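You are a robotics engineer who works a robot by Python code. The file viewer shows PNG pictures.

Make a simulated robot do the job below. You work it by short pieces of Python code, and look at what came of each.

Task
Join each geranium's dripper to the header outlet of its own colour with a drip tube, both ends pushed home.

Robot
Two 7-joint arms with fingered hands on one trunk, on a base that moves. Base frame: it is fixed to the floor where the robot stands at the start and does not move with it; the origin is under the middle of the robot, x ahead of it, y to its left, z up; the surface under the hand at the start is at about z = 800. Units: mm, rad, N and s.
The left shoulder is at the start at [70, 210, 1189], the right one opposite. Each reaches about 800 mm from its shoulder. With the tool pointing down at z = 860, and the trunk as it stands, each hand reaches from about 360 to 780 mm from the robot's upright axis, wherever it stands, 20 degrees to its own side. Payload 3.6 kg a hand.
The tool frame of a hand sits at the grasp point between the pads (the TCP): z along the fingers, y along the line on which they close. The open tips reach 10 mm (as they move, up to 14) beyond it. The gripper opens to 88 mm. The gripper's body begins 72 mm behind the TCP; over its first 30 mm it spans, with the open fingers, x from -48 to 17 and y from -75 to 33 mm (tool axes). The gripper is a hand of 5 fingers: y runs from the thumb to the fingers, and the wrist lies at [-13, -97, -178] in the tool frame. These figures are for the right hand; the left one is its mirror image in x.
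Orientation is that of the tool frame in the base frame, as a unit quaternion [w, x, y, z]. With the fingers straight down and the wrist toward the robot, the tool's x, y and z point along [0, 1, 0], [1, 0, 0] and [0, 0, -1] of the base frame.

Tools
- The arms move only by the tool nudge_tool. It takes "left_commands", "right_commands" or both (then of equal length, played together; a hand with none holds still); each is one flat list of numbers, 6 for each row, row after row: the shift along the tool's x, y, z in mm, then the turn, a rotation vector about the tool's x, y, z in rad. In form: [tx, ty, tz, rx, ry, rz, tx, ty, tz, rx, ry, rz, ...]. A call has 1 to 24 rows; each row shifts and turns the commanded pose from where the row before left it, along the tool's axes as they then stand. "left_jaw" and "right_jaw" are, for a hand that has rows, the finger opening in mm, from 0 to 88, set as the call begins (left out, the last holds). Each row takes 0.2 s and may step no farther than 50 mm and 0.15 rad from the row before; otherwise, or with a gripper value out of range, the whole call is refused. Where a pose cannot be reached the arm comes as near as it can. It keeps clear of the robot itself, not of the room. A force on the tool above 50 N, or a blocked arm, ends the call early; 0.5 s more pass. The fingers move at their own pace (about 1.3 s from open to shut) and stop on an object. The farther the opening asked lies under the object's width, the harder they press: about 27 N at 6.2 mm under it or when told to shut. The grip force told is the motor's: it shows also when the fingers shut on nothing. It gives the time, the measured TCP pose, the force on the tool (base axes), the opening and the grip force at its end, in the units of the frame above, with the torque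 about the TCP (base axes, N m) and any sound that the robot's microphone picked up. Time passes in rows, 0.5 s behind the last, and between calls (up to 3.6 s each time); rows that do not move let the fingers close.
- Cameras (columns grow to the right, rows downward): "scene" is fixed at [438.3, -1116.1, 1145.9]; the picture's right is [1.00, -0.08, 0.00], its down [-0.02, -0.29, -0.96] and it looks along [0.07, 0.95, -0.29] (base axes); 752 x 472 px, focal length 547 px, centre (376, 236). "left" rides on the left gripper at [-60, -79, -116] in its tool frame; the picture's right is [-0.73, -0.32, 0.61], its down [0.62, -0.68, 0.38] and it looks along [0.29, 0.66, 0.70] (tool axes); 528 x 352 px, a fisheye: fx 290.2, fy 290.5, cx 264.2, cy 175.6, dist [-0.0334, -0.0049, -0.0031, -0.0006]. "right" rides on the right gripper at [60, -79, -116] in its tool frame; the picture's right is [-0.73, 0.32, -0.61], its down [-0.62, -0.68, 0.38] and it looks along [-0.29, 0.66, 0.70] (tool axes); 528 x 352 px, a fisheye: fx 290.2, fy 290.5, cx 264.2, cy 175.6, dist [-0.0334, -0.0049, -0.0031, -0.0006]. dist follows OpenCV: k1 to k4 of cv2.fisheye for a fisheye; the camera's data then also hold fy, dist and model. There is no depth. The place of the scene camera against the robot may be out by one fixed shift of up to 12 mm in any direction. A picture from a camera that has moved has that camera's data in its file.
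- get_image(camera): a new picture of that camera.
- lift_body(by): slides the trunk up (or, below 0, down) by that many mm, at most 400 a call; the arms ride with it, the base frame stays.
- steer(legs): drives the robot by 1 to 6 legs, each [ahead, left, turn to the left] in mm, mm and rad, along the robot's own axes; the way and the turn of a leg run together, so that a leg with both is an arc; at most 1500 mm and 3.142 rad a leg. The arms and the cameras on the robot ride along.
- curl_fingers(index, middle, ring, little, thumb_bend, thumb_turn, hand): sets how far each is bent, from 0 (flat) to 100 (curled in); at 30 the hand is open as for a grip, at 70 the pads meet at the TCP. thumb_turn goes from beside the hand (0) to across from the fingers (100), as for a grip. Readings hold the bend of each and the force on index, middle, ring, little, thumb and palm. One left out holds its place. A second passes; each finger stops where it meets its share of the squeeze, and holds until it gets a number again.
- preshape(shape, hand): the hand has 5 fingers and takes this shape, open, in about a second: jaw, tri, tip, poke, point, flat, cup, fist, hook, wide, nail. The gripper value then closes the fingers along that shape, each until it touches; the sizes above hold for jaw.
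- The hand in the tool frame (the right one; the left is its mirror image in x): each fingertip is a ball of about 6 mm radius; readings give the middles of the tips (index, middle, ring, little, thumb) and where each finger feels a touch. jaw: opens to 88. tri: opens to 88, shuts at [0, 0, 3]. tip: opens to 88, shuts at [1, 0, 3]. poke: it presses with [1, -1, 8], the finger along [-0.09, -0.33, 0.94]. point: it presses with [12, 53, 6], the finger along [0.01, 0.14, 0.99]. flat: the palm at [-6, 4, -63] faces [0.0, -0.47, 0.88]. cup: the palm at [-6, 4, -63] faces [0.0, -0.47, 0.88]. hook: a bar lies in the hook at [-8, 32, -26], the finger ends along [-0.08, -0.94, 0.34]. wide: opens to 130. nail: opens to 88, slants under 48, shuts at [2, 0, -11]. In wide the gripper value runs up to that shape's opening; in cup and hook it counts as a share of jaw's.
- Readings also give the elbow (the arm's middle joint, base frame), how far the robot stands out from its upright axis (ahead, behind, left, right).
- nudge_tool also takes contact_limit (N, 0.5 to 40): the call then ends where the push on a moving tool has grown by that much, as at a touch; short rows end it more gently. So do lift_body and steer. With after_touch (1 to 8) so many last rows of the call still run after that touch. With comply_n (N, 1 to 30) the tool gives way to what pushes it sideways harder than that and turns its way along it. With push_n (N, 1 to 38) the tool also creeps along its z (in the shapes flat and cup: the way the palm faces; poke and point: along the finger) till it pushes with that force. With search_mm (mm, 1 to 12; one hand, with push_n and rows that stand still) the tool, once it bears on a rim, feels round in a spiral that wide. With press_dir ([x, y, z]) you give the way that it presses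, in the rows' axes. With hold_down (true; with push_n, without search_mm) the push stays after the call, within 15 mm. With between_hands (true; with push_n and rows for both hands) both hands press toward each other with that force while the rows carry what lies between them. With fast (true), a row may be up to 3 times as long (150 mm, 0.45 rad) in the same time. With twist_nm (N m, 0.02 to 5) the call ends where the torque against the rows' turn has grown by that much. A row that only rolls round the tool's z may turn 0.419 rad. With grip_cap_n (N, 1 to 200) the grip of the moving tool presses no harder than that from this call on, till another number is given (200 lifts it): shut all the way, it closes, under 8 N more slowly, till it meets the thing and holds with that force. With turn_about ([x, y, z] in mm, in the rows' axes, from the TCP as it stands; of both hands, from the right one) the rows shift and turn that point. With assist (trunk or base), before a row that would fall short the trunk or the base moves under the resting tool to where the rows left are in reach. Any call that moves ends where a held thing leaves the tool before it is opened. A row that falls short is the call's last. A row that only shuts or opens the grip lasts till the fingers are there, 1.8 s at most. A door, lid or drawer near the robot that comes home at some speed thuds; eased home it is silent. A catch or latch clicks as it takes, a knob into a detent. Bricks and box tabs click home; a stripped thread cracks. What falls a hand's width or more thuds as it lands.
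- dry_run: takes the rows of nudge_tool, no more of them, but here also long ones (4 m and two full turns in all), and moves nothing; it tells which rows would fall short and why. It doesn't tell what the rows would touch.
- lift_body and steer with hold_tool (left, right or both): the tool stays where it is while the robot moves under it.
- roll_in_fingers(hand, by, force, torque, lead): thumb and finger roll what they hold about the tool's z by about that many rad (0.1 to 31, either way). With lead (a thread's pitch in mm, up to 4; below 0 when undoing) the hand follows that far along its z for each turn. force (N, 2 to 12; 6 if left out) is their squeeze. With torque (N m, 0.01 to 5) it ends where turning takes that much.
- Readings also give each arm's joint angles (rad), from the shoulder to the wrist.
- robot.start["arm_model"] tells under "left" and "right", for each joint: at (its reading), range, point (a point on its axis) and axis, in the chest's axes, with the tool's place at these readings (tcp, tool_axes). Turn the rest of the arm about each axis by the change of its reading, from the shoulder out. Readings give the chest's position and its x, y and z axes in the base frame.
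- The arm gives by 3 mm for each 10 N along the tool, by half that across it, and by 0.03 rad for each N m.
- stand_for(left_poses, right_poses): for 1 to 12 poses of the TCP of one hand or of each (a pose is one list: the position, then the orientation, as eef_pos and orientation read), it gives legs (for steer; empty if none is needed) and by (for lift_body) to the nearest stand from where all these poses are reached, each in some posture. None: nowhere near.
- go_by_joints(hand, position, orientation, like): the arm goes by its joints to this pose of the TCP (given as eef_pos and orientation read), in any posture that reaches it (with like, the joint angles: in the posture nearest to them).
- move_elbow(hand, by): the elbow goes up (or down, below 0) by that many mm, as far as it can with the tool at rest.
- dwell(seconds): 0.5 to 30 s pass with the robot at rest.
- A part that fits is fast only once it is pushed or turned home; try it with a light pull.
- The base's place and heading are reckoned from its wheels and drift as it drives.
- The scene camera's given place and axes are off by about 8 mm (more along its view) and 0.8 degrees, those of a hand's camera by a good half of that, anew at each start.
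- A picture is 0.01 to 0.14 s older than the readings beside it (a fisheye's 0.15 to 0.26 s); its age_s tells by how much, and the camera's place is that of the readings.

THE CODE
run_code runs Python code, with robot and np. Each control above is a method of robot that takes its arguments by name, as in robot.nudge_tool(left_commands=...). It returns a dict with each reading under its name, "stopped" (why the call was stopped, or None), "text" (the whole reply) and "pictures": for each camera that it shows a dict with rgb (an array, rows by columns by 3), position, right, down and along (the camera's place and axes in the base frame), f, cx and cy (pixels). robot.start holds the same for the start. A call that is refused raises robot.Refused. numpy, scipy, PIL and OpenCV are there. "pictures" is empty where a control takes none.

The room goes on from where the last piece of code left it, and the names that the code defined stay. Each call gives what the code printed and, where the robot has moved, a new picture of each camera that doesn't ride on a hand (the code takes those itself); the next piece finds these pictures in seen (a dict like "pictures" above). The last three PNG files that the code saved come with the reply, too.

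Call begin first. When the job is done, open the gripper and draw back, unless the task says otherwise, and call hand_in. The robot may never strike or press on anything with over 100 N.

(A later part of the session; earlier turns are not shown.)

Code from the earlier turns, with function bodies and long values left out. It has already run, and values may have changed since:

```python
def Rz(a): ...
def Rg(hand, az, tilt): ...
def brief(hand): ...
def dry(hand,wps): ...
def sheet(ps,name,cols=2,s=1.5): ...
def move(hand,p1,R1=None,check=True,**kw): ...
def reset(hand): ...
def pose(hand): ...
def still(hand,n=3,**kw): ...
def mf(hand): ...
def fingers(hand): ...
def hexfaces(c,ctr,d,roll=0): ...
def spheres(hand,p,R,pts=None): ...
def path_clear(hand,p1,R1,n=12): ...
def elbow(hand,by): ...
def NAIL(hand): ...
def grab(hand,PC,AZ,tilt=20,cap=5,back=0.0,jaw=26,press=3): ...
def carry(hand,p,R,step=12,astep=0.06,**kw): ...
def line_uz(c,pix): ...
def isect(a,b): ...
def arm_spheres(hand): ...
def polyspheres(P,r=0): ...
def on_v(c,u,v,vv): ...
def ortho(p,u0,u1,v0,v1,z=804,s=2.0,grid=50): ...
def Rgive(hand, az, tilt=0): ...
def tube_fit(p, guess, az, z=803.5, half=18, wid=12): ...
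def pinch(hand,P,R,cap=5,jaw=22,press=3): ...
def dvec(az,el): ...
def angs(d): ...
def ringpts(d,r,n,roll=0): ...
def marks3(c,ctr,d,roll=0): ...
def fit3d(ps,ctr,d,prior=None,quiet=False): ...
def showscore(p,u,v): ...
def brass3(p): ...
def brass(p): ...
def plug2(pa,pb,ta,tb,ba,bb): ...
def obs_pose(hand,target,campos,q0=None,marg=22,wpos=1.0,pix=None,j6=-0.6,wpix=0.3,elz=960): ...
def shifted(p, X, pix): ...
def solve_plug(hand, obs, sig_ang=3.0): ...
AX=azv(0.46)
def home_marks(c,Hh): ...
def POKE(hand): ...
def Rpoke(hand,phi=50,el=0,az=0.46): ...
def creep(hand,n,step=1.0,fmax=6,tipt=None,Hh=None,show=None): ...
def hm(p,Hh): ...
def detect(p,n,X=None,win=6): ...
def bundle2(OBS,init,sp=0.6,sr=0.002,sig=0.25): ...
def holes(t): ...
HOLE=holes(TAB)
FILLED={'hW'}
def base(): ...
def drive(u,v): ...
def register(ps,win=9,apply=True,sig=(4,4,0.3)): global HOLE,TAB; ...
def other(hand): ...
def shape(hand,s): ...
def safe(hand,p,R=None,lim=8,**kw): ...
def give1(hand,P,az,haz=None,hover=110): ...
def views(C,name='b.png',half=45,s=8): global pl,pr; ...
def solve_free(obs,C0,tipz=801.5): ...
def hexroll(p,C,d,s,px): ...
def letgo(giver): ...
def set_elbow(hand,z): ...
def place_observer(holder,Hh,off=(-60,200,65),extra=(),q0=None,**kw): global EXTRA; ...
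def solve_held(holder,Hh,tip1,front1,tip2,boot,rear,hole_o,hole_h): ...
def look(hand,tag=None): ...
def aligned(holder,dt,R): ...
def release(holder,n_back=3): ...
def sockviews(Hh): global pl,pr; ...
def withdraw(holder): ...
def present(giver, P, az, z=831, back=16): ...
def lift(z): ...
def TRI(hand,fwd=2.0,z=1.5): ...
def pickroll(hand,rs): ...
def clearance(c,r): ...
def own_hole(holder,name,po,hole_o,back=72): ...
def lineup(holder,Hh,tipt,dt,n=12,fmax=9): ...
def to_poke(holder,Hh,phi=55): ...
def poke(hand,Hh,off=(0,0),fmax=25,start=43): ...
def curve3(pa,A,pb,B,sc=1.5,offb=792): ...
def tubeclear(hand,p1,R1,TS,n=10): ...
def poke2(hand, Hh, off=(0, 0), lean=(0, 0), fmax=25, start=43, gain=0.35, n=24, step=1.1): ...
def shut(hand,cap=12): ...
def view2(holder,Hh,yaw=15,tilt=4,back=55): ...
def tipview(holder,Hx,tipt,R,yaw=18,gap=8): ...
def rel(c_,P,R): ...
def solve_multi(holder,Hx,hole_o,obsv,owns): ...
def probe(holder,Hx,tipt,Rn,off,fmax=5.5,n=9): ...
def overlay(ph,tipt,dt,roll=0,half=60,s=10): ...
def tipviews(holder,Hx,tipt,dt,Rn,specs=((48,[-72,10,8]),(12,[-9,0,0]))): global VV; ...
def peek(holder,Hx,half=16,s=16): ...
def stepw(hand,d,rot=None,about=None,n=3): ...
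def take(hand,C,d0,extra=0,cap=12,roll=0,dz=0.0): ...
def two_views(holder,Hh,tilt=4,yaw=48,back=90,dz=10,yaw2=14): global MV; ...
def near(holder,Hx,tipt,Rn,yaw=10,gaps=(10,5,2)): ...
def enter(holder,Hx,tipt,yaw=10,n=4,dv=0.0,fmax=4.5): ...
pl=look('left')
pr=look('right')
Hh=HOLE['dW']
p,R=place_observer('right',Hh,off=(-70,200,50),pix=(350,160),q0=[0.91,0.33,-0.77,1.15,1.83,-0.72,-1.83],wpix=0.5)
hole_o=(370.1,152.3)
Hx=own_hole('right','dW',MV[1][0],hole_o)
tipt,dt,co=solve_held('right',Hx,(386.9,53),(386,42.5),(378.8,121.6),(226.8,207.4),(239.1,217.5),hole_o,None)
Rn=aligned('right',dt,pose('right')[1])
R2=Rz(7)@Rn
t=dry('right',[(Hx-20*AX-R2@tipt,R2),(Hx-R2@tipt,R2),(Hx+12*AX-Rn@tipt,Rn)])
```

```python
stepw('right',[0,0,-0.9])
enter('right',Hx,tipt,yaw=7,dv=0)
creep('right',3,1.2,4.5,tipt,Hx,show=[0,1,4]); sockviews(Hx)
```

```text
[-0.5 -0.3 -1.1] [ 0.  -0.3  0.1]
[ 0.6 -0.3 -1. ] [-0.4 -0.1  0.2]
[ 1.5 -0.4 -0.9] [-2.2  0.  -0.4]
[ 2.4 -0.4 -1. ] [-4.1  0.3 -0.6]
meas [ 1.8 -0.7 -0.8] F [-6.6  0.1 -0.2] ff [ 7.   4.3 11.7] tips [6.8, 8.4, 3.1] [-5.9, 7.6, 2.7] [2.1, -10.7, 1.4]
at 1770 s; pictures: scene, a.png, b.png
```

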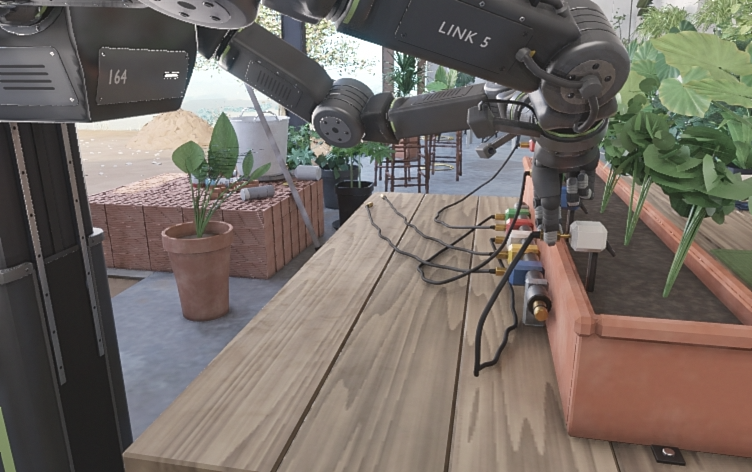

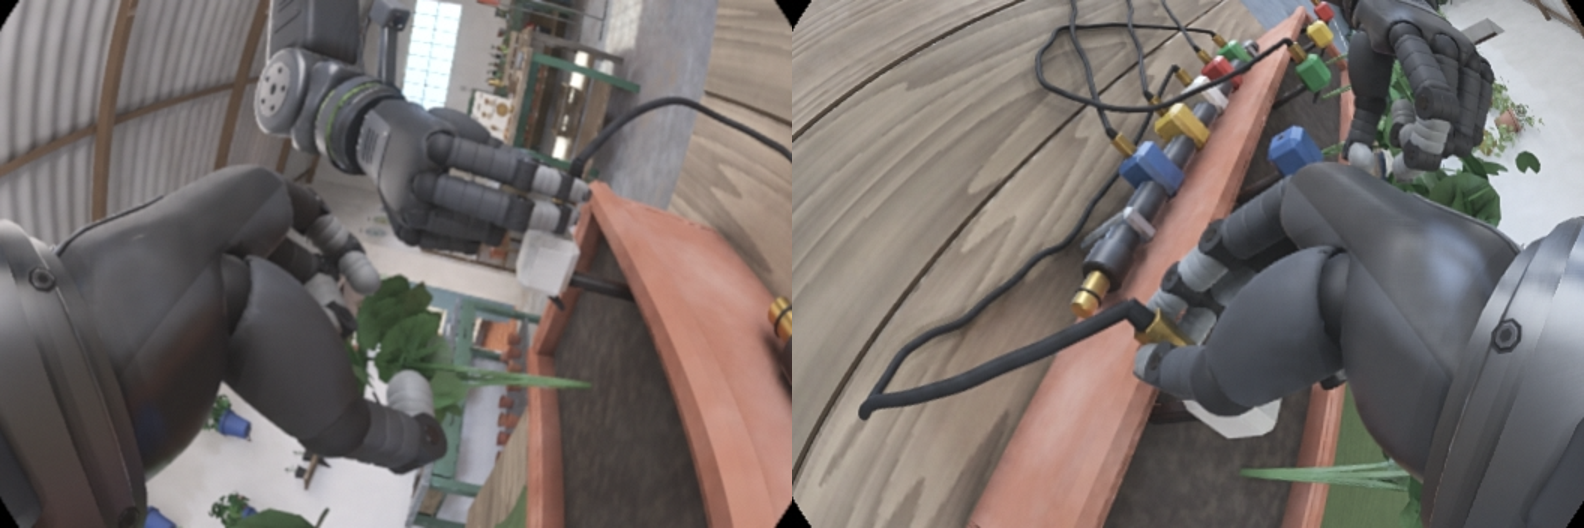

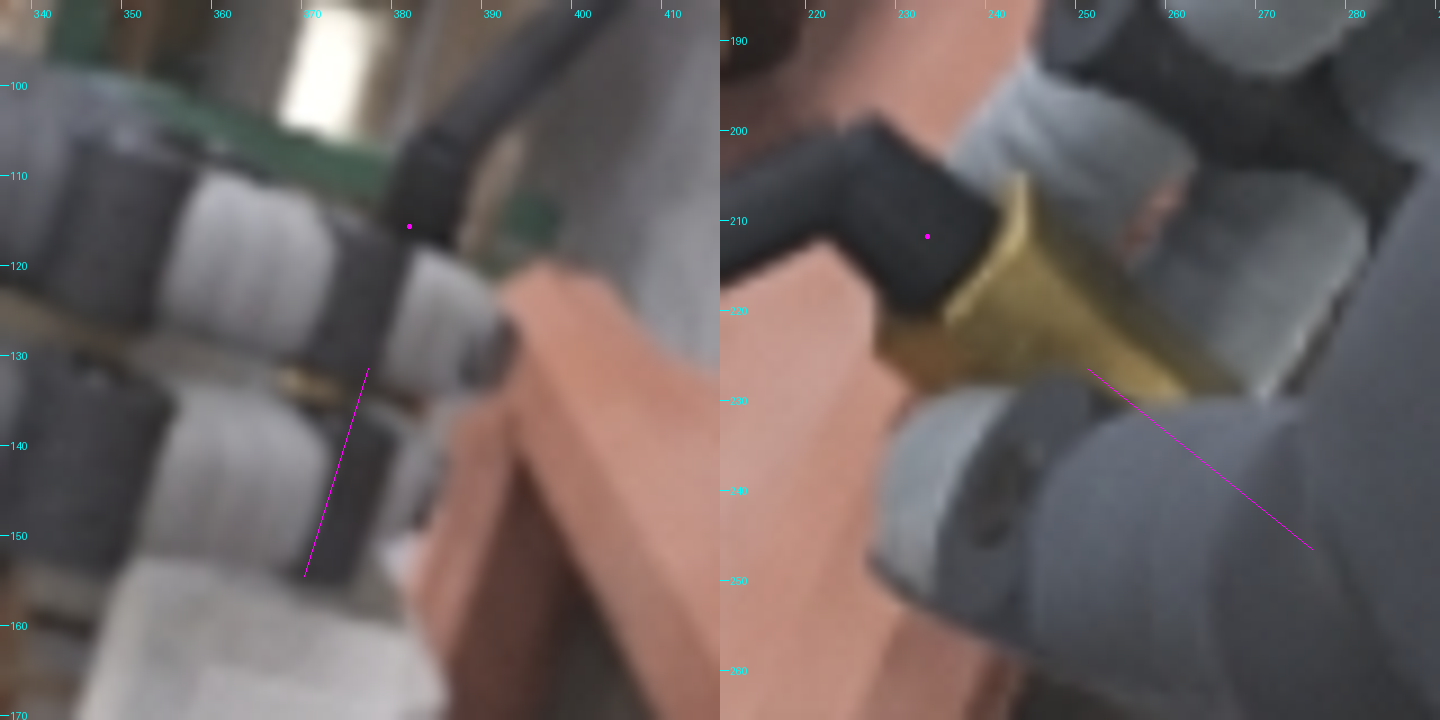

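```python
def slide(holder,Hx,tipt,steps,drop=1.8):
    F0=mf(holder)[0]
    for d in steps:
        F=stepw(holder,[0,d[0],d[1]]); P,R=pose(holder); print((P+R@tipt-Hx).round(1),F.round(1))
        if F[0]>F0+drop: return True
    return False
print(stepw('right',-1.0*AX))
slide('right',Hx,tipt,[(0.7,0)]*4); fingers('right')
```

```text
[-4.68 -0.49 -0.02]
[ 2.2  0.1 -0.8] [-5.6 -0.5  0. ]
[ 2.1  0.5 -1. ] [-5.6 -0.8  0. ]
[ 2.   1.  -0.9] [-2.5 -1.7 -0. ]
  tips [7.2, 8.4, 2.9] [-0.8, -11.6, 2.2] ff [5.6, 4.5, 0.1, 0.0, 11.6, 0.1] open 6.9 grip 11.9
at 1774 s; pictures: scene
```

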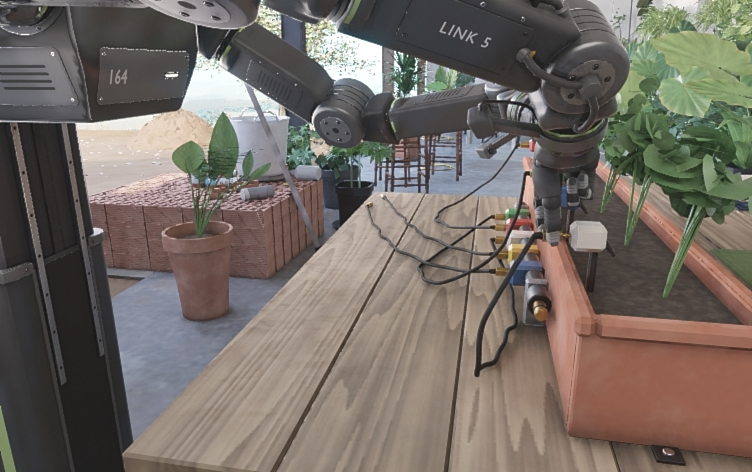

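```python
print(stepw('right',[0,-0.8,0]))
creep('right',5,1.2,6.5,tipt,Hx,show=[0,1,4]); sockviews(Hx)
```

```text
[-1.41 -1.56 -0.33]
meas [ 2.2  0.1 -0.4] F [-2.5 -0.9  0.3] ff [ 6.3  4.8 11.5] tips [7.2, 8.4, 2.9] [-5.9, 7.6, 2.7] [-0.3, -10.9, 1.2] 
meas [ 2.8  1.9 -0.6] F [-3.6 -0.5 -0.2] ff [ 6.7  4.7 11.5] tips [7.2, 7.9, 2.5] [-5.9, 7.6, 2.7] [0.6, -11.8, 2.3] 
meas [ 4.9  0.8 -0.5] F [-5.2 -0.4 -0.3] ff [ 6.9  4.4 11.6] tips [7.2, 7.9, 2.5] [-5.9, 7.6, 2.7] [0.6, -11.8, 2.3] 
meas [ 6.3  1.2 -0.6] F [-5.3  0.3 -0.3] ff [ 6.9  4.8 11.2] tips [7.2, 7.9, 2.5] [-6.4, 9.6, 4.1] [2.1, -10.6, 2.6] 
meas [ 6.8  0.4 -1. ] F [-7.4  0.5 -0.2] ff [ 6.9  5.1 11.5] tips [7.2, 7.9, 2.5] [-6.4, 9.6, 4.1] [1.3, -11.0, 2.3]
at 1779 s; pictures: scene, a.png, b.png
```

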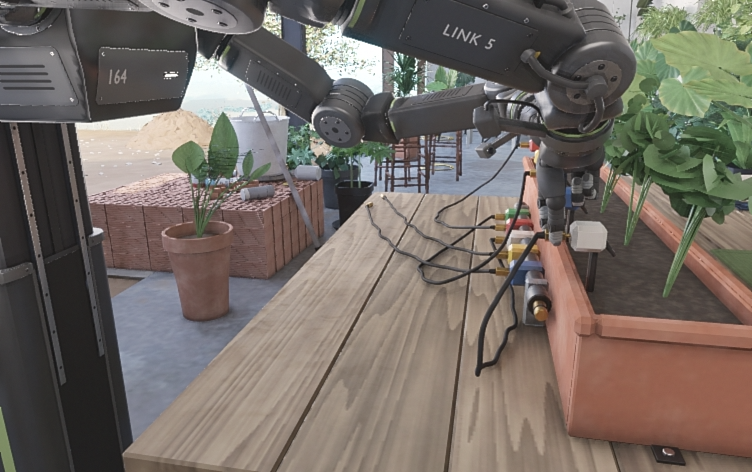

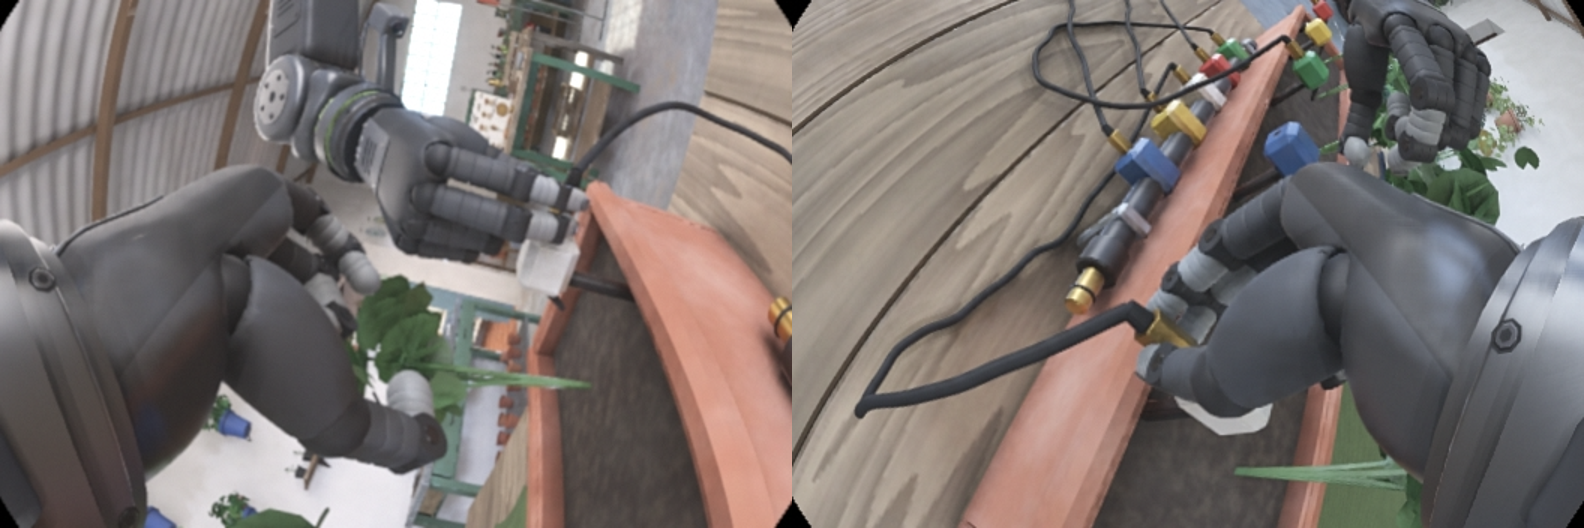

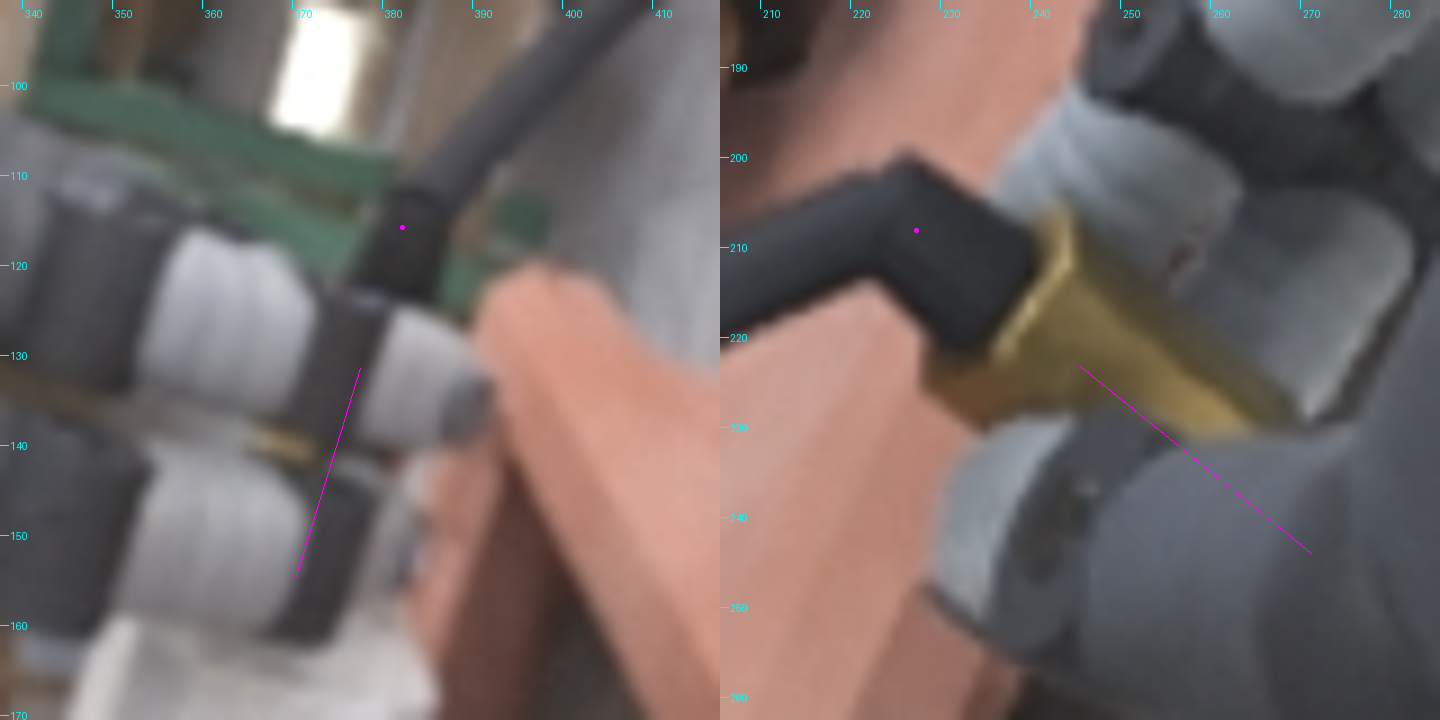

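```python
creep('right',5,1.2,10.5,tipt,Hx,show=[0,1,4]); release('right'); sockviews(Hx)
```

```text
meas [ 7.1  0.7 -0.7] F [-8.6 -0.4 -0.2] ff [ 6.9  4.5 11.7] tips [7.2, 7.9, 2.5] [-6.4, 9.6, 4.1] [1.3, -11.0, 2.3] 
meas [ 8.4  1.7 -2.2] F [-9.4 -0.  -0.2] ff [ 6.7  4.3 11.6] tips [7.2, 7.9, 2.5] [-6.4, 9.6, 4.1] [1.6, -10.3, 1.4] 
meas [ 8.9  1.9 -0.4] F [-10.2  -0.8  -0.7] ff [ 6.4  4.4 11.3] tips [8.4, 7.4, 2.5] [-6.4, 9.6, 4.1] [1.6, -10.3, 1.4] 
meas [ 9.5  1.8 -0.3] F [-10.8  -0.2  -0.7] ff [ 6.5  5.  11.8] tips [8.4, 7.4, 2.5] [-6.4, 9.6, 4.1] [1.6, -10.3, 1.4] 
eased to [-5.79 -1.19 -0.22]
at 1790 s; pictures: scene, a.png, b.png
```

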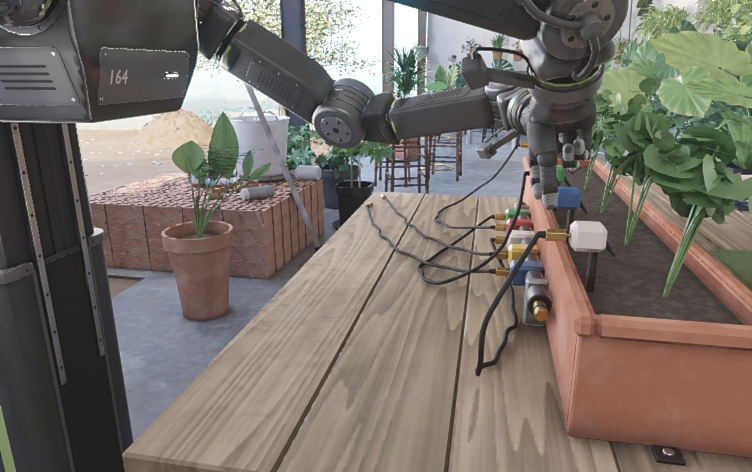

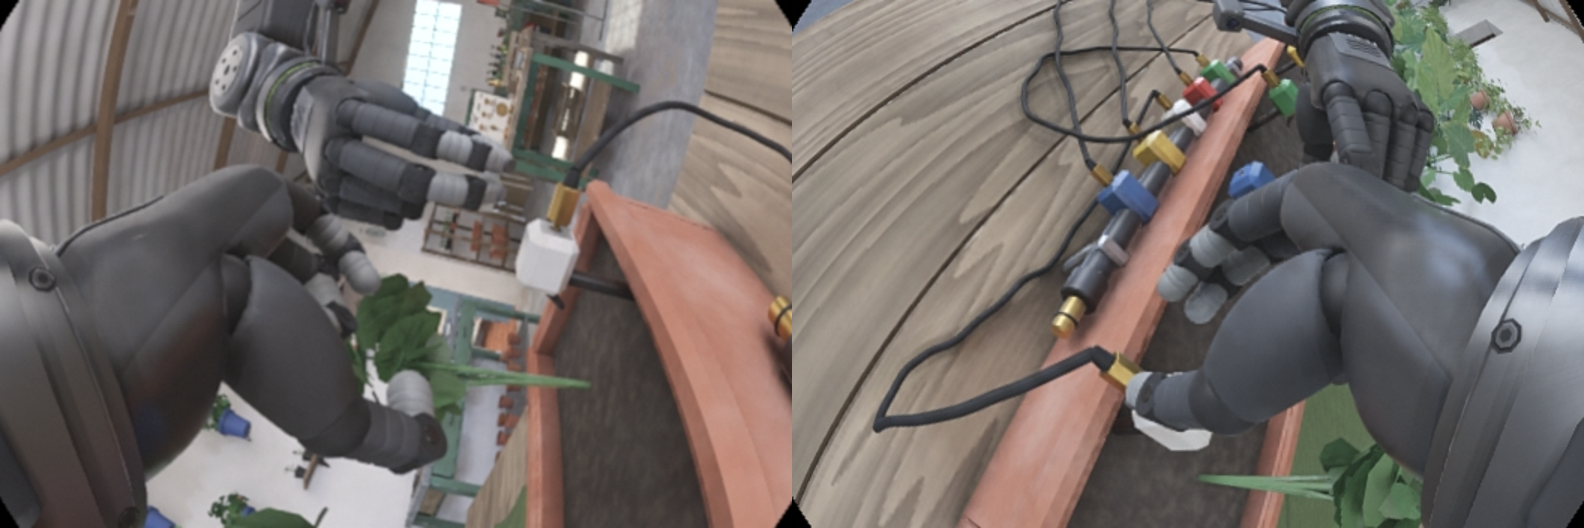

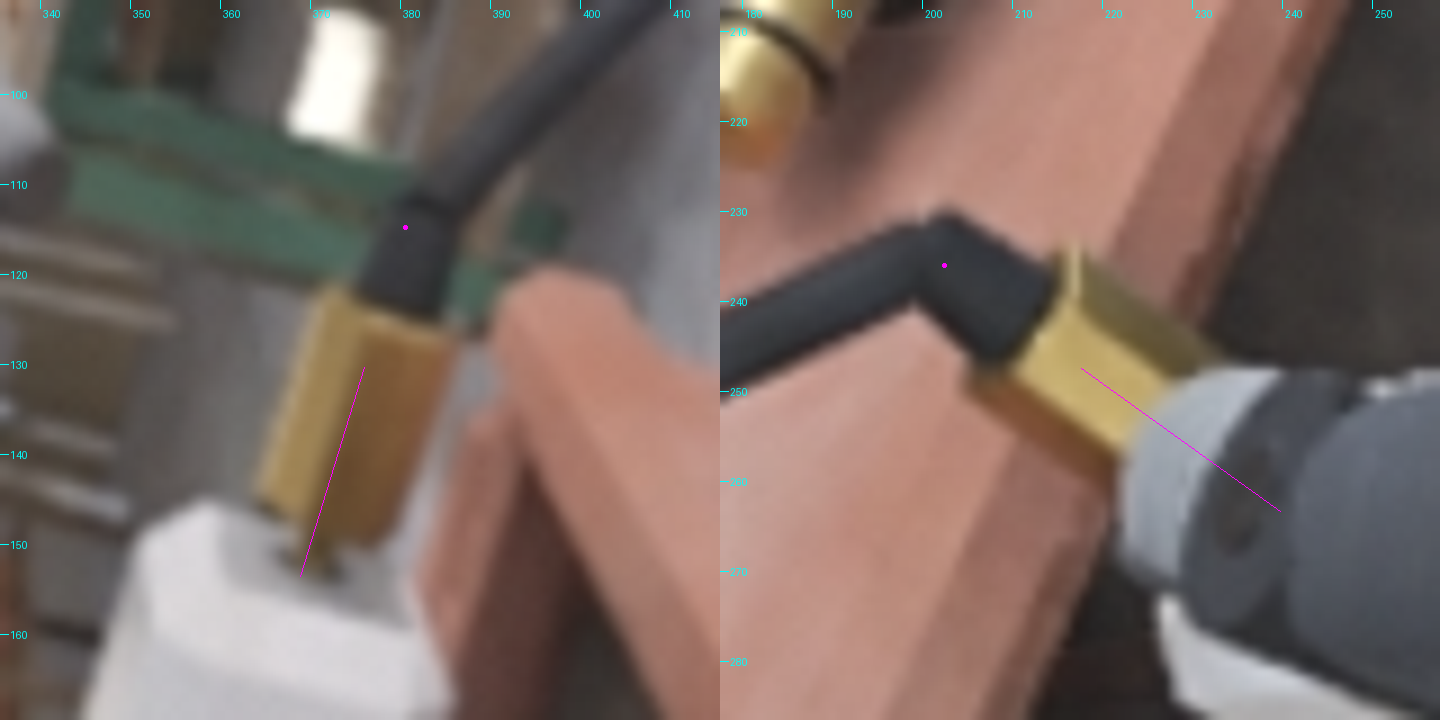

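```python
to_poke('right',Hx)
```

```text
right t 1795.1 p [ 726.2 -381.5  994.9] F [-0.3 -0.1  1.6] open 0.1 grip 0.1 q [ 1.72  0.75 -2.12  1.85  1.15 -0.34 -1.36] stop None
   err 1.0 mm 0.2 deg
right t 1796.9 p [ 741.4 -377.9  974.2] F [-0.6 -0.2  0. ] open 0.1 grip 0.1 q [ 1.69  0.69 -2.15  1.75  1.21 -0.28 -1.42] stop None
at 1797 s; pictures: scene, a.png, b.png
```

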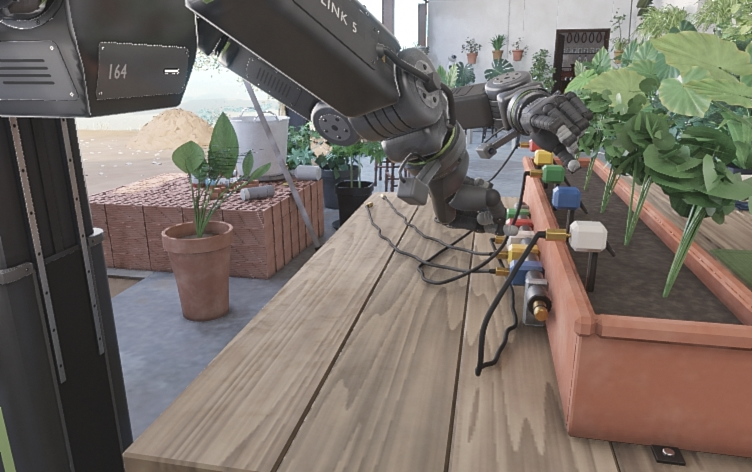

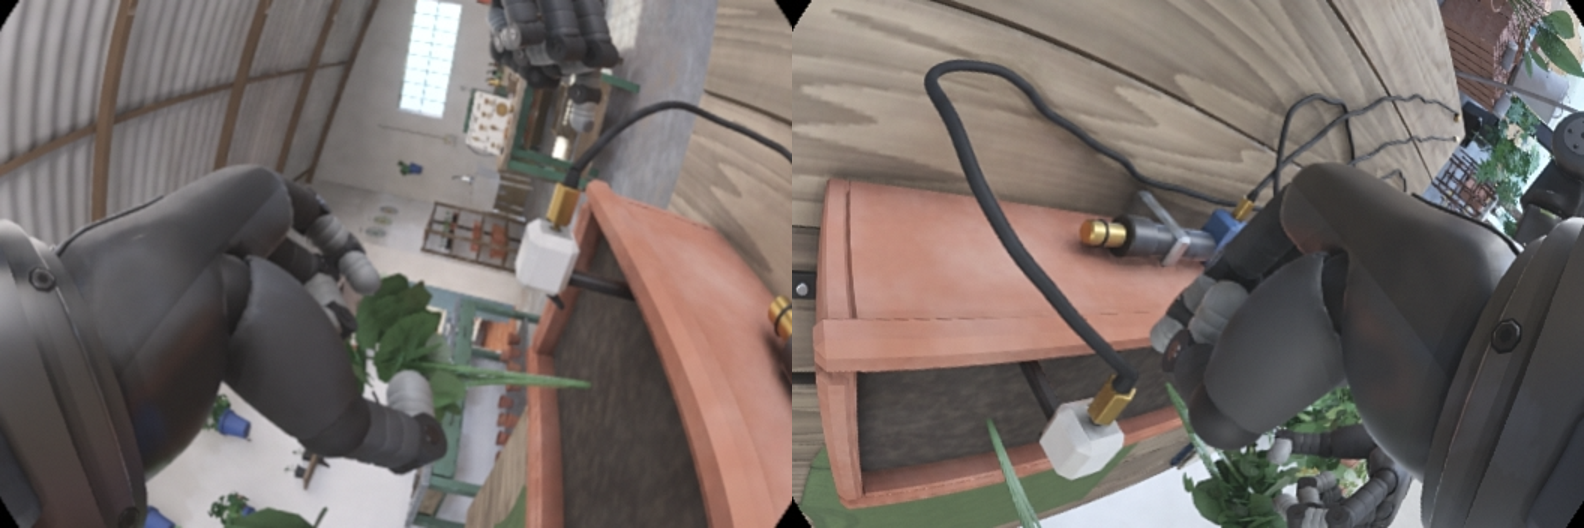

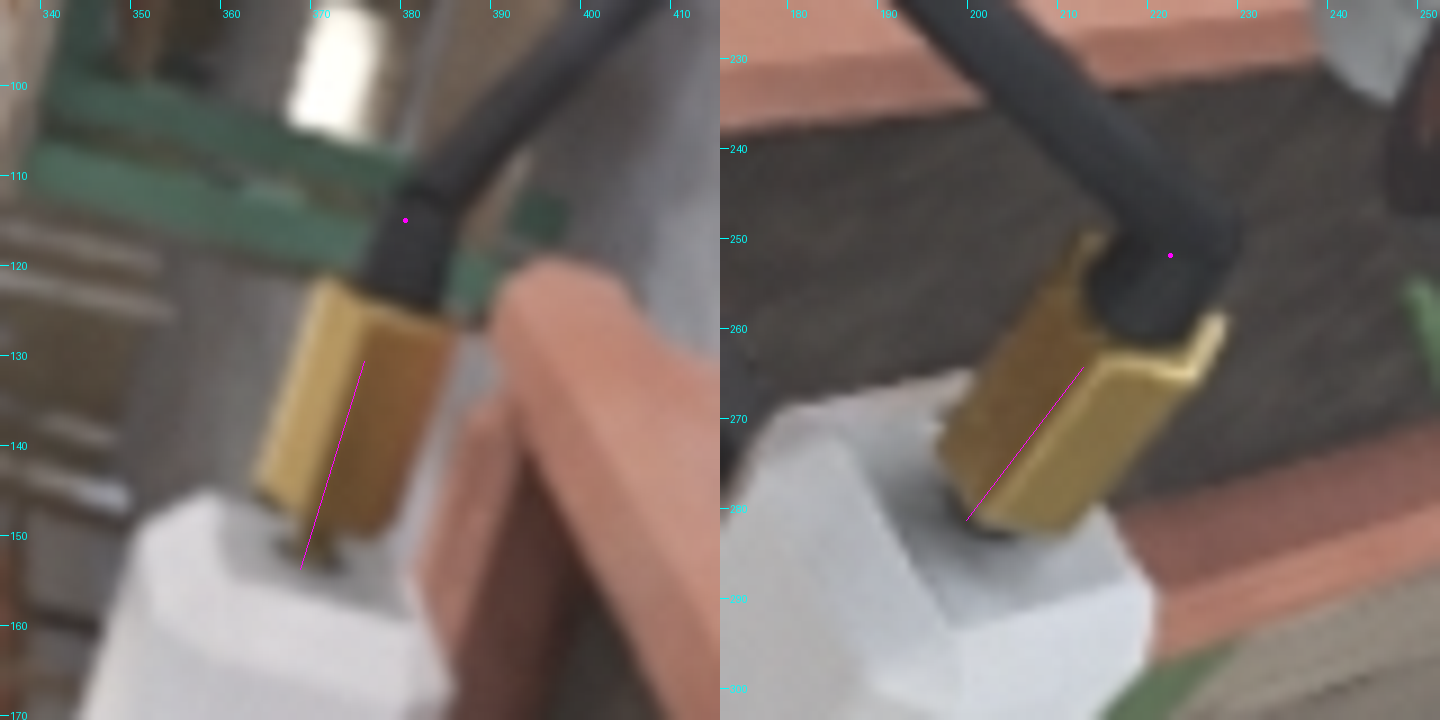

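```python
import inspect
print(Hx, pose('right')[0], FILLED)
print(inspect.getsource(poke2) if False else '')
poke2('right',Hx,(0.7,-0.3),lean=(-0.02,0.03),start=43,fmax=24,step=1.2,gain=0.25); sockviews(Hx)
```

```text
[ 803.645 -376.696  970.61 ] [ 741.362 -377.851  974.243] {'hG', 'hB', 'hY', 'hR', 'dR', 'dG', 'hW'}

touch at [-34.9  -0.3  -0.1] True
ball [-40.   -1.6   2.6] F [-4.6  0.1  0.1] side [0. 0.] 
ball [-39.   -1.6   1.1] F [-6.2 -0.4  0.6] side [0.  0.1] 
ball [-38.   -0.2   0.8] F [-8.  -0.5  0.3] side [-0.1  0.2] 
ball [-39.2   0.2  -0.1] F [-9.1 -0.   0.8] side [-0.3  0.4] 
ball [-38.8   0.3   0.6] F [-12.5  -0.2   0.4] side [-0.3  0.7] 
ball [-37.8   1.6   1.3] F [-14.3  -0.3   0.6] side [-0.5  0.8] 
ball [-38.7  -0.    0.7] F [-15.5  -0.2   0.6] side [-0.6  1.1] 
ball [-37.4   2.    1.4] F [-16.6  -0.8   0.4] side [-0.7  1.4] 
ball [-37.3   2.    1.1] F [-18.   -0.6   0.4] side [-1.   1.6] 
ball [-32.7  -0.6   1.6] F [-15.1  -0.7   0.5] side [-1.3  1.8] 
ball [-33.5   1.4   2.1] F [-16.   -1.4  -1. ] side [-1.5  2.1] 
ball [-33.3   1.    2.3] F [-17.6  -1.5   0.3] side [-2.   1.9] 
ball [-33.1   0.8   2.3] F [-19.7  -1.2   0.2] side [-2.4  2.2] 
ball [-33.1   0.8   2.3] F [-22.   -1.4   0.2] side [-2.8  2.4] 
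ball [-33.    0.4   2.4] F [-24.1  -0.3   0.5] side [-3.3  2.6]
at 1819 s; pictures: scene, a.png, b.png
```

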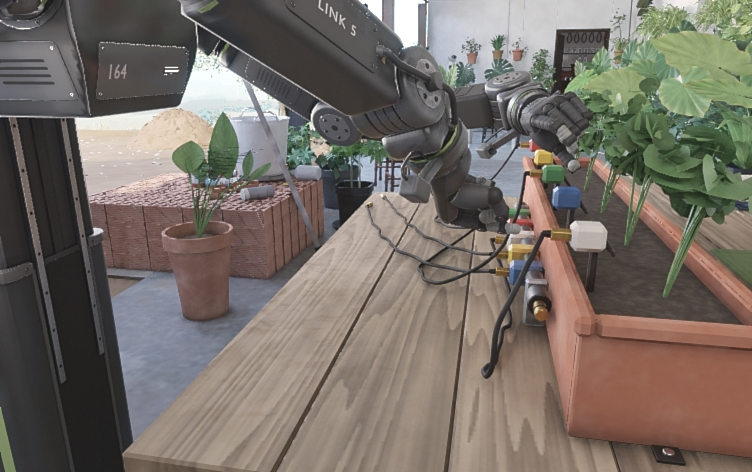

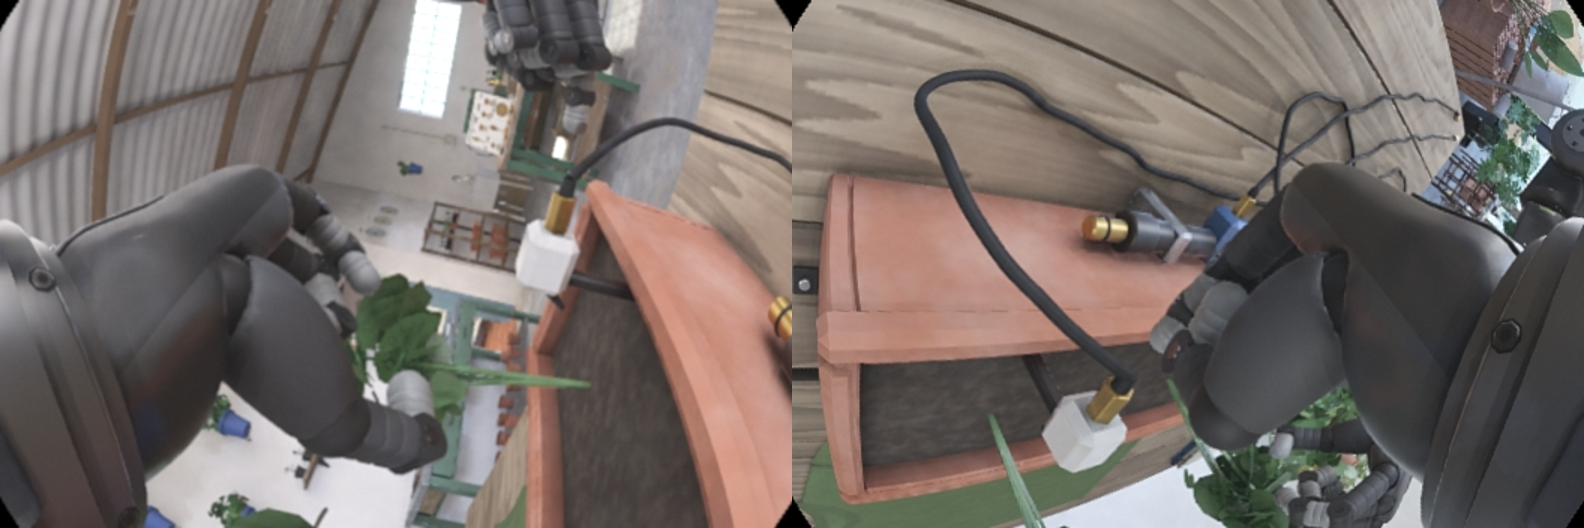

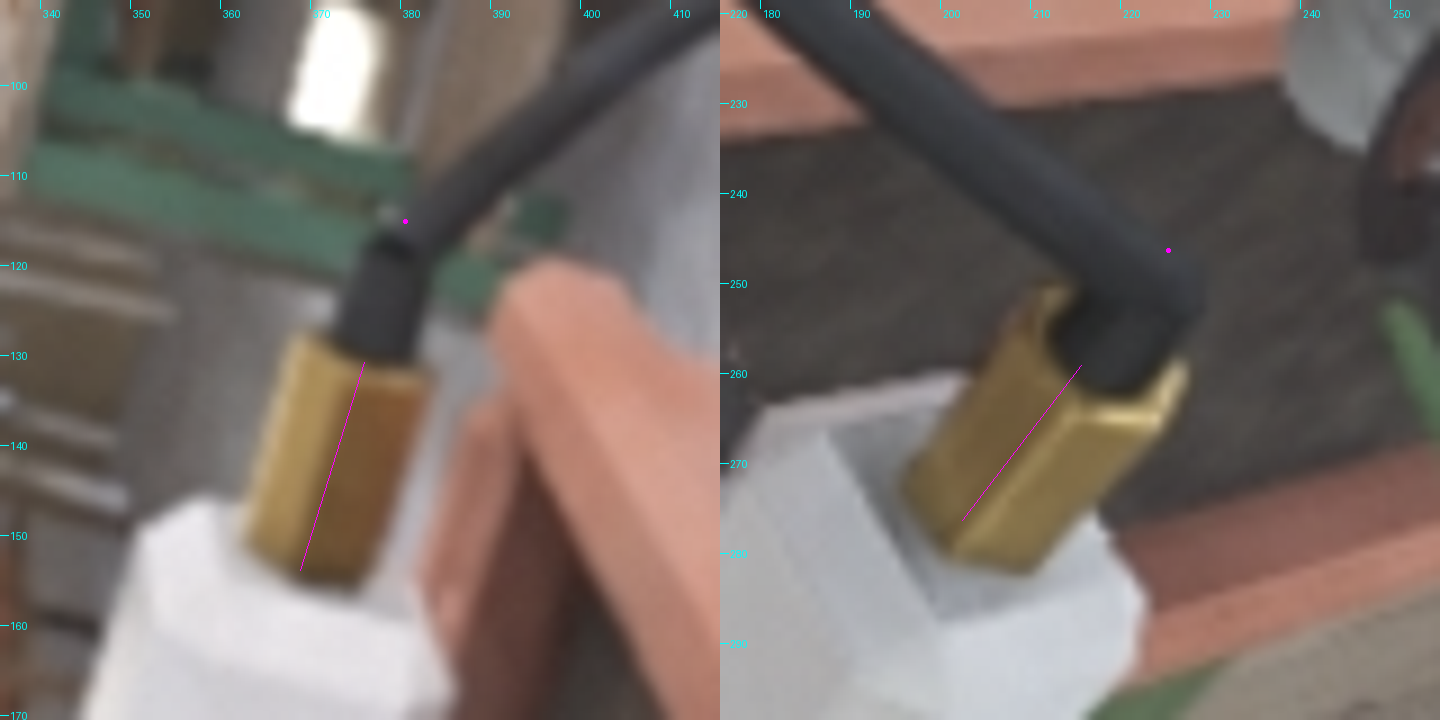

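```python
FILLED.add('dW')
withdraw('right')
print(pose('right')[0],pose('left')[0])
r=still() if False else None
```

```text
left t 1829.8 p [ 627.   -19.5 1001.1] F [0.  0.3 0.5] open 35.5 grip 0.1 q [ 0.53  1.17 -0.57  2.08  1.14 -1.09  0.19] stop None
right t 1829.8 p [ 625.9 -538.8  999. ] F [ 0.2 -0.4 -0.1] open 0.1 grip 0.0 q [ 1.56  1.29 -1.8   2.08  1.2  -0.75  0.4 ] stop None
[ 625.887 -538.766  999.022] [ 627.01   -19.532 1001.054]
at 1830 s; pictures: scene
```

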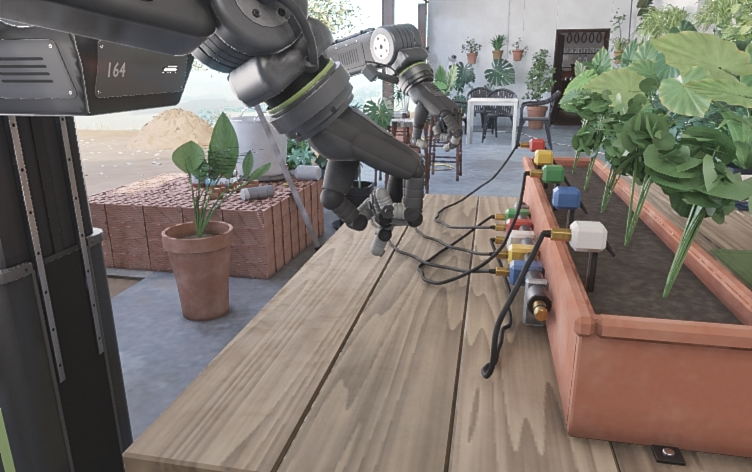

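```python
drive(0,-279)
drive(0,330)
lift(1180)
shape('right','nail'); shape('left','tri')
print(pose('right')[0],pose('left')[0])
r=robot.dwell(seconds=0.5); print(r['text'][:1500])
```

```text
base [  -0.1 -285.7] 0.004 None
base [ 11.3 331.6] -0.021 None
chest [  14.  334. 1180.] None
[487.36   72.208 932.5  ] [496.627 589.254 935.1  ]
time: 1851.7
left_eef_pos: [639.7, 429.7, 935.0]
left_orientation: [-0.001, 0.93, 0.368, 0.002]
left_contact_force: [-0.9, 0.0, -0.3]
left_mean force: [-0.61, 0.42, -0.27]
left_moment: [-0.05, 0.0, 0.03]
left_opening: 87.0
left_finger_force: 0.1
left_shape: tri
left_bend: [31.0, 30.0, 95.0, 96.0, 33.0, 97.0]
left_finger forces: [0.0, 0.0, 0.1, 0.0, 0.1, 0.0]
left_fingertips: [[-6.2, 48.2, 2.7], [7.3, 50.0, 3.5], [21.1, -5.8, -46.4], [31.3, -6.9, -51.3], [-0.6, -49.4, 1.2]]
left_joint angles: [0.534, 1.169, -0.576, 2.073, 1.147, -1.093, 0.19]
left_elbow: [395.0, 735.9, 1076.1]
right_eef_pos: [488.4, -64.9, 932.4]
right_orientation: [0.002, 0.62, 0.784, 0.001]
right_contact_force: [0.3, 0.1, -0.4]
right_mean force: [0.4, 0.02, 0.09]
right_moment: [-0.03, -0.02, -0.01]
right_opening: 82.6
right_finger_force: 0.0
right_shape: nail
right_bend: [30.0, 93.0, 95.0, 96.0, 34.0, 98.0]
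right_finger forces: [0.1, 0.0, 0.0, 0.0, 0.0, 0.1]
right_fingertips: [[0.5, 48.7, 2.2], [-8.1, -2.7, -39.1], [-20.3, -5.9, -46.0], [-31.7, -6.4, -51.9], [-0.1, -49.8, 0.8]]
right_joint angles: [1.574, 1.292, -1.81, 2.084, 1.204, -0.747, 0.403]
right_elbow: [133.2, -214.1, 1174.2]
trunk travel left (down, up): [-716.0, 224.0]
robot x, y, heading: [102.2, 315.7, -0.3]
stands out: [543.0, 267.0, 563.0, 566.0]
chest position: [105.4, 317.0, 1179.8]
chest axes: [[0.9564, -0.2921, -0.0022], [0.2921, 0.9564, 0.0], [0.0021, -0.0006, 1.0]]
stops so far: 1
at 1852 s; pictures: scene
```

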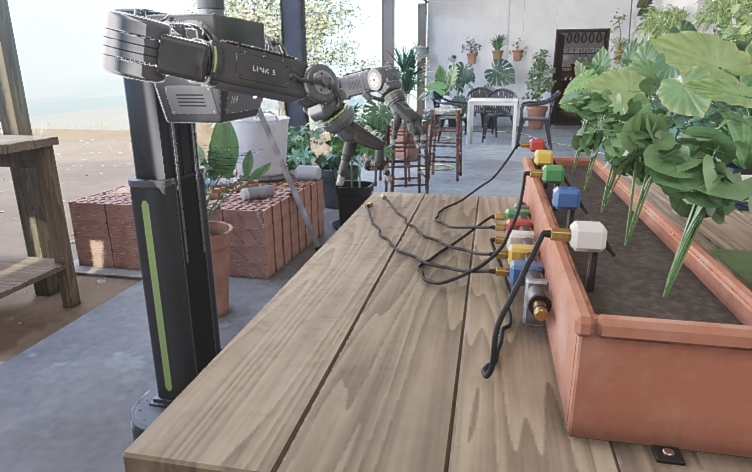

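```python
b0,b1=11,332
move('right',[b0+480,b1-130,930],Rg('right',70,0))
move('left',[b0+480,b1+220,930],Rg('left',-70,0))
pl=look('left'); pr=look('right')
from PIL import Image
o1=ortho(pl,380,800,-150,600,s=1.3); o2=ortho(pr,380,800,-150,600,s=1.3)
print(type(o1), getattr(o1,'shape',None), getattr(o1,'size',None))
```

```text
right t 1856.6 p [490.3 203.3 930.9] F [-0.5  0.3 -0.5] open 82.6 grip 0.0 q [ 1.9   0.3  -2.43  1.29  2.72 -1.4  -2.34] stop None
   err 1.8 mm 0.3 deg
left t 1860.7 p [489.6 553.8 929.5] F [0.9 0.9 0.4] open 87.0 grip 0.1 q [ 1.97  0.52 -2.55  1.37  2.67 -1.4  -2.44] stop None
   err 2.3 mm 3.5 deg
<class 'PIL.Image.Image'> None (976, 546)
at 1861 s; pictures: scene
```

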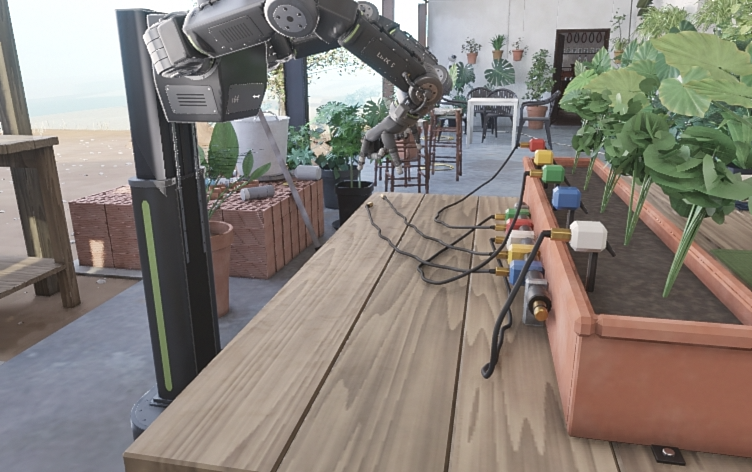

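```python
im=Image.new('RGB',(1584,528)); im.paste(Image.fromarray(pl['rgb']).resize((792,528),Image.LANCZOS),(0,0)); im.paste(Image.fromarray(pr['rgb']).resize((792,528),Image.LANCZOS),(792,0)); im.save('a.png')
im=Image.new('RGB',(976,1092)); im.paste(o1,(0,0)); im.paste(o2,(0,546)); im.save('b.png')
```

```text
at 1861 s; pictures: a.png, b.png
```

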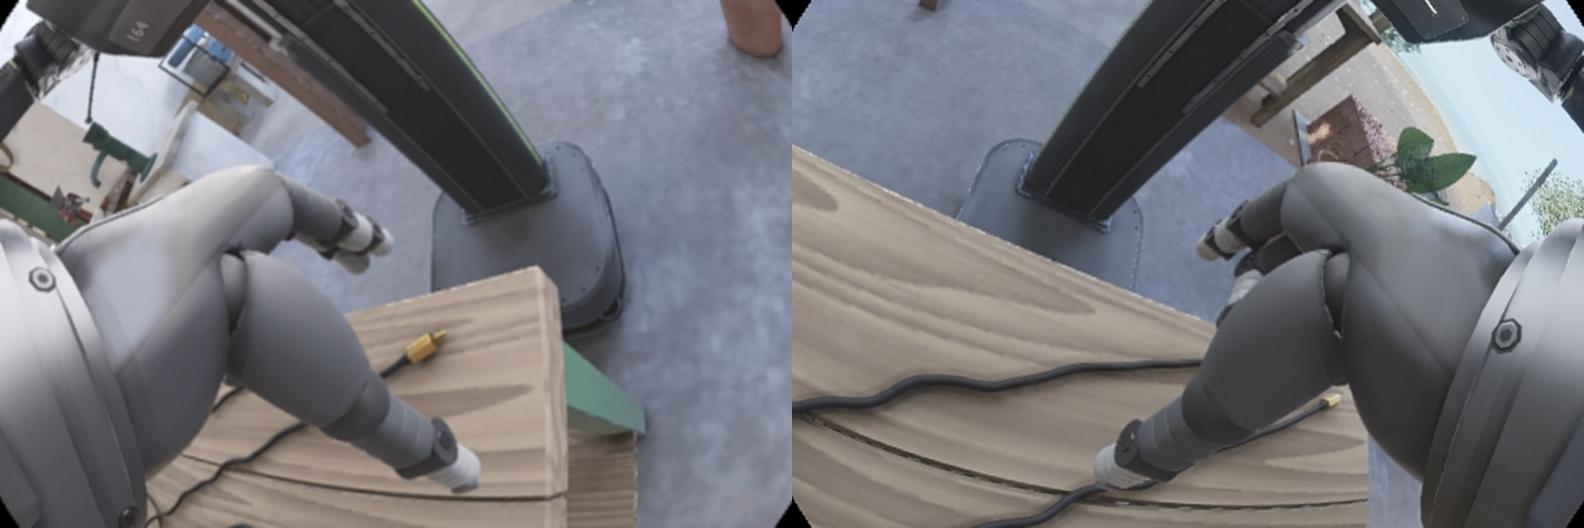

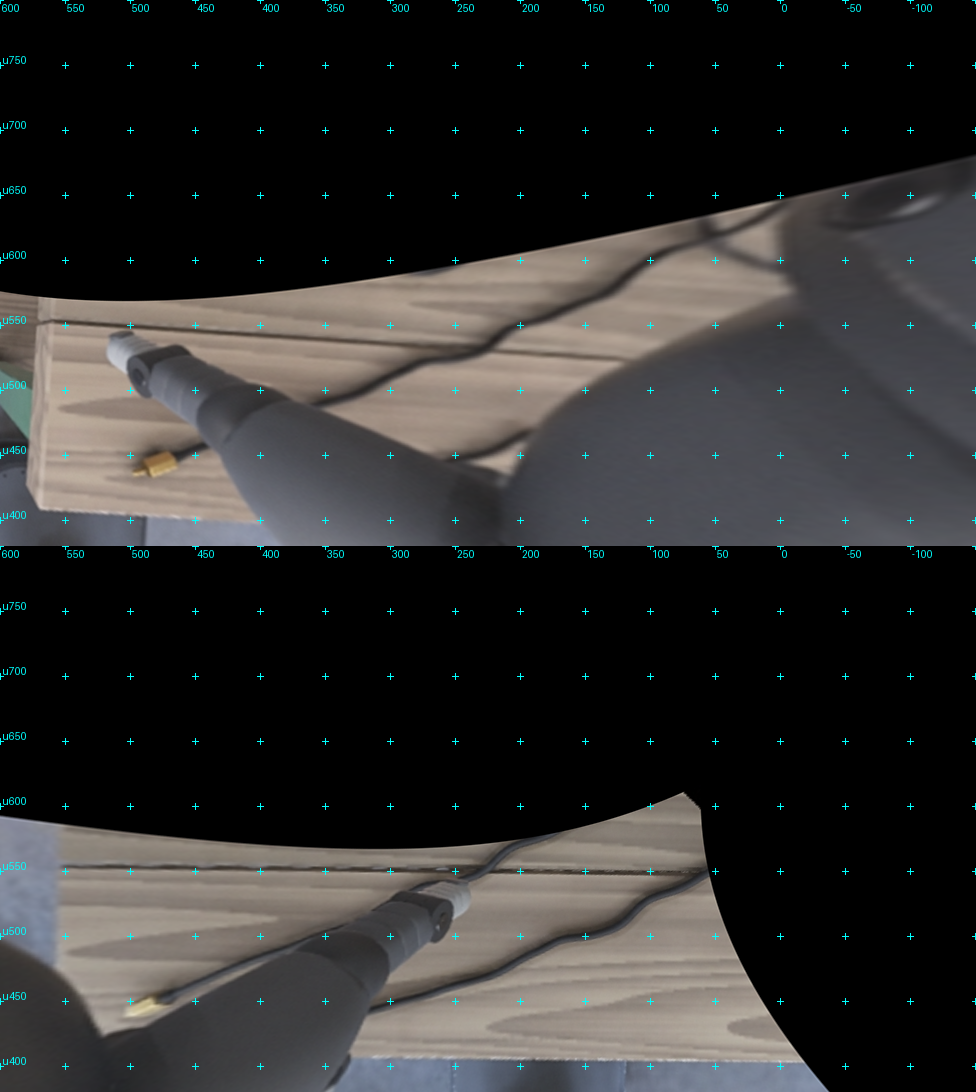

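```python
move('right',[b0+480,b1-160,940],Rg('right',0,0))
move('right',[b0+480,b1-130,930],Rg('right',-70,0))
move('left',[b0+480,b1+240,940],Rg('left',0,0))
move('left',[b0+480,b1+220,930],Rg('left',70,0))
pl=look('left'); pr=look('right')
o1=ortho(pl,380,800,-150,600,s=1.3); o2=ortho(pr,380,800,-150,600,s=1.3)
def both(pl,pr):
    im=Image.new('RGB',(1584,528)); im.paste(Image.fromarray(pl['rgb']).resize((792,528),Image.LANCZOS),(0,0)); im.paste(Image.fromarray(pr['rgb']).resize((792,528),Image.LANCZOS),(792,0)); im.save('a.png')
both(pl,pr)
im=Image.new('RGB',(976,1092)); im.paste(o1,(0,0)); im.paste(o2,(0,546)); im.save('b.png')
```

```text
right t 1863.3 p [492.3 171.1 939.5] F [-1.1  0.1  0.3] open 82.6 grip 0.0 q [ 1.83  0.86 -2.12  1.74  2.31 -0.81 -1.13] stop None
   err 1.7 mm 0.3 deg
right t 1866.1 p [490.2 201.8 929.3] F [ 0.5 -0.4 -0.5] open 82.6 grip 0.0 q [ 1.74  0.86 -2.03  2.17  0.82 -0.92  1.25] stop None
   err 1.1 mm 0.3 deg
left t 1868.5 p [490.  571.4 940.7] F [-0.   0.4 -0.9] open 87.0 grip 0.1 q [ 1.86  1.07 -2.14  1.7   2.33 -0.96 -1.29] stop None
   err 1.3 mm 0.3 deg
left t 1872.0 p [490.4 552.4 928.6] F [ 0.6 -0.9  1. ] open 87.0 grip 0.1 q [ 1.8   1.18 -2.1   2.18  0.92 -0.8   0.94] stop None
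   err 1.6 mm 0.3 deg
at 1872 s; pictures: scene, a.png, b.png
```

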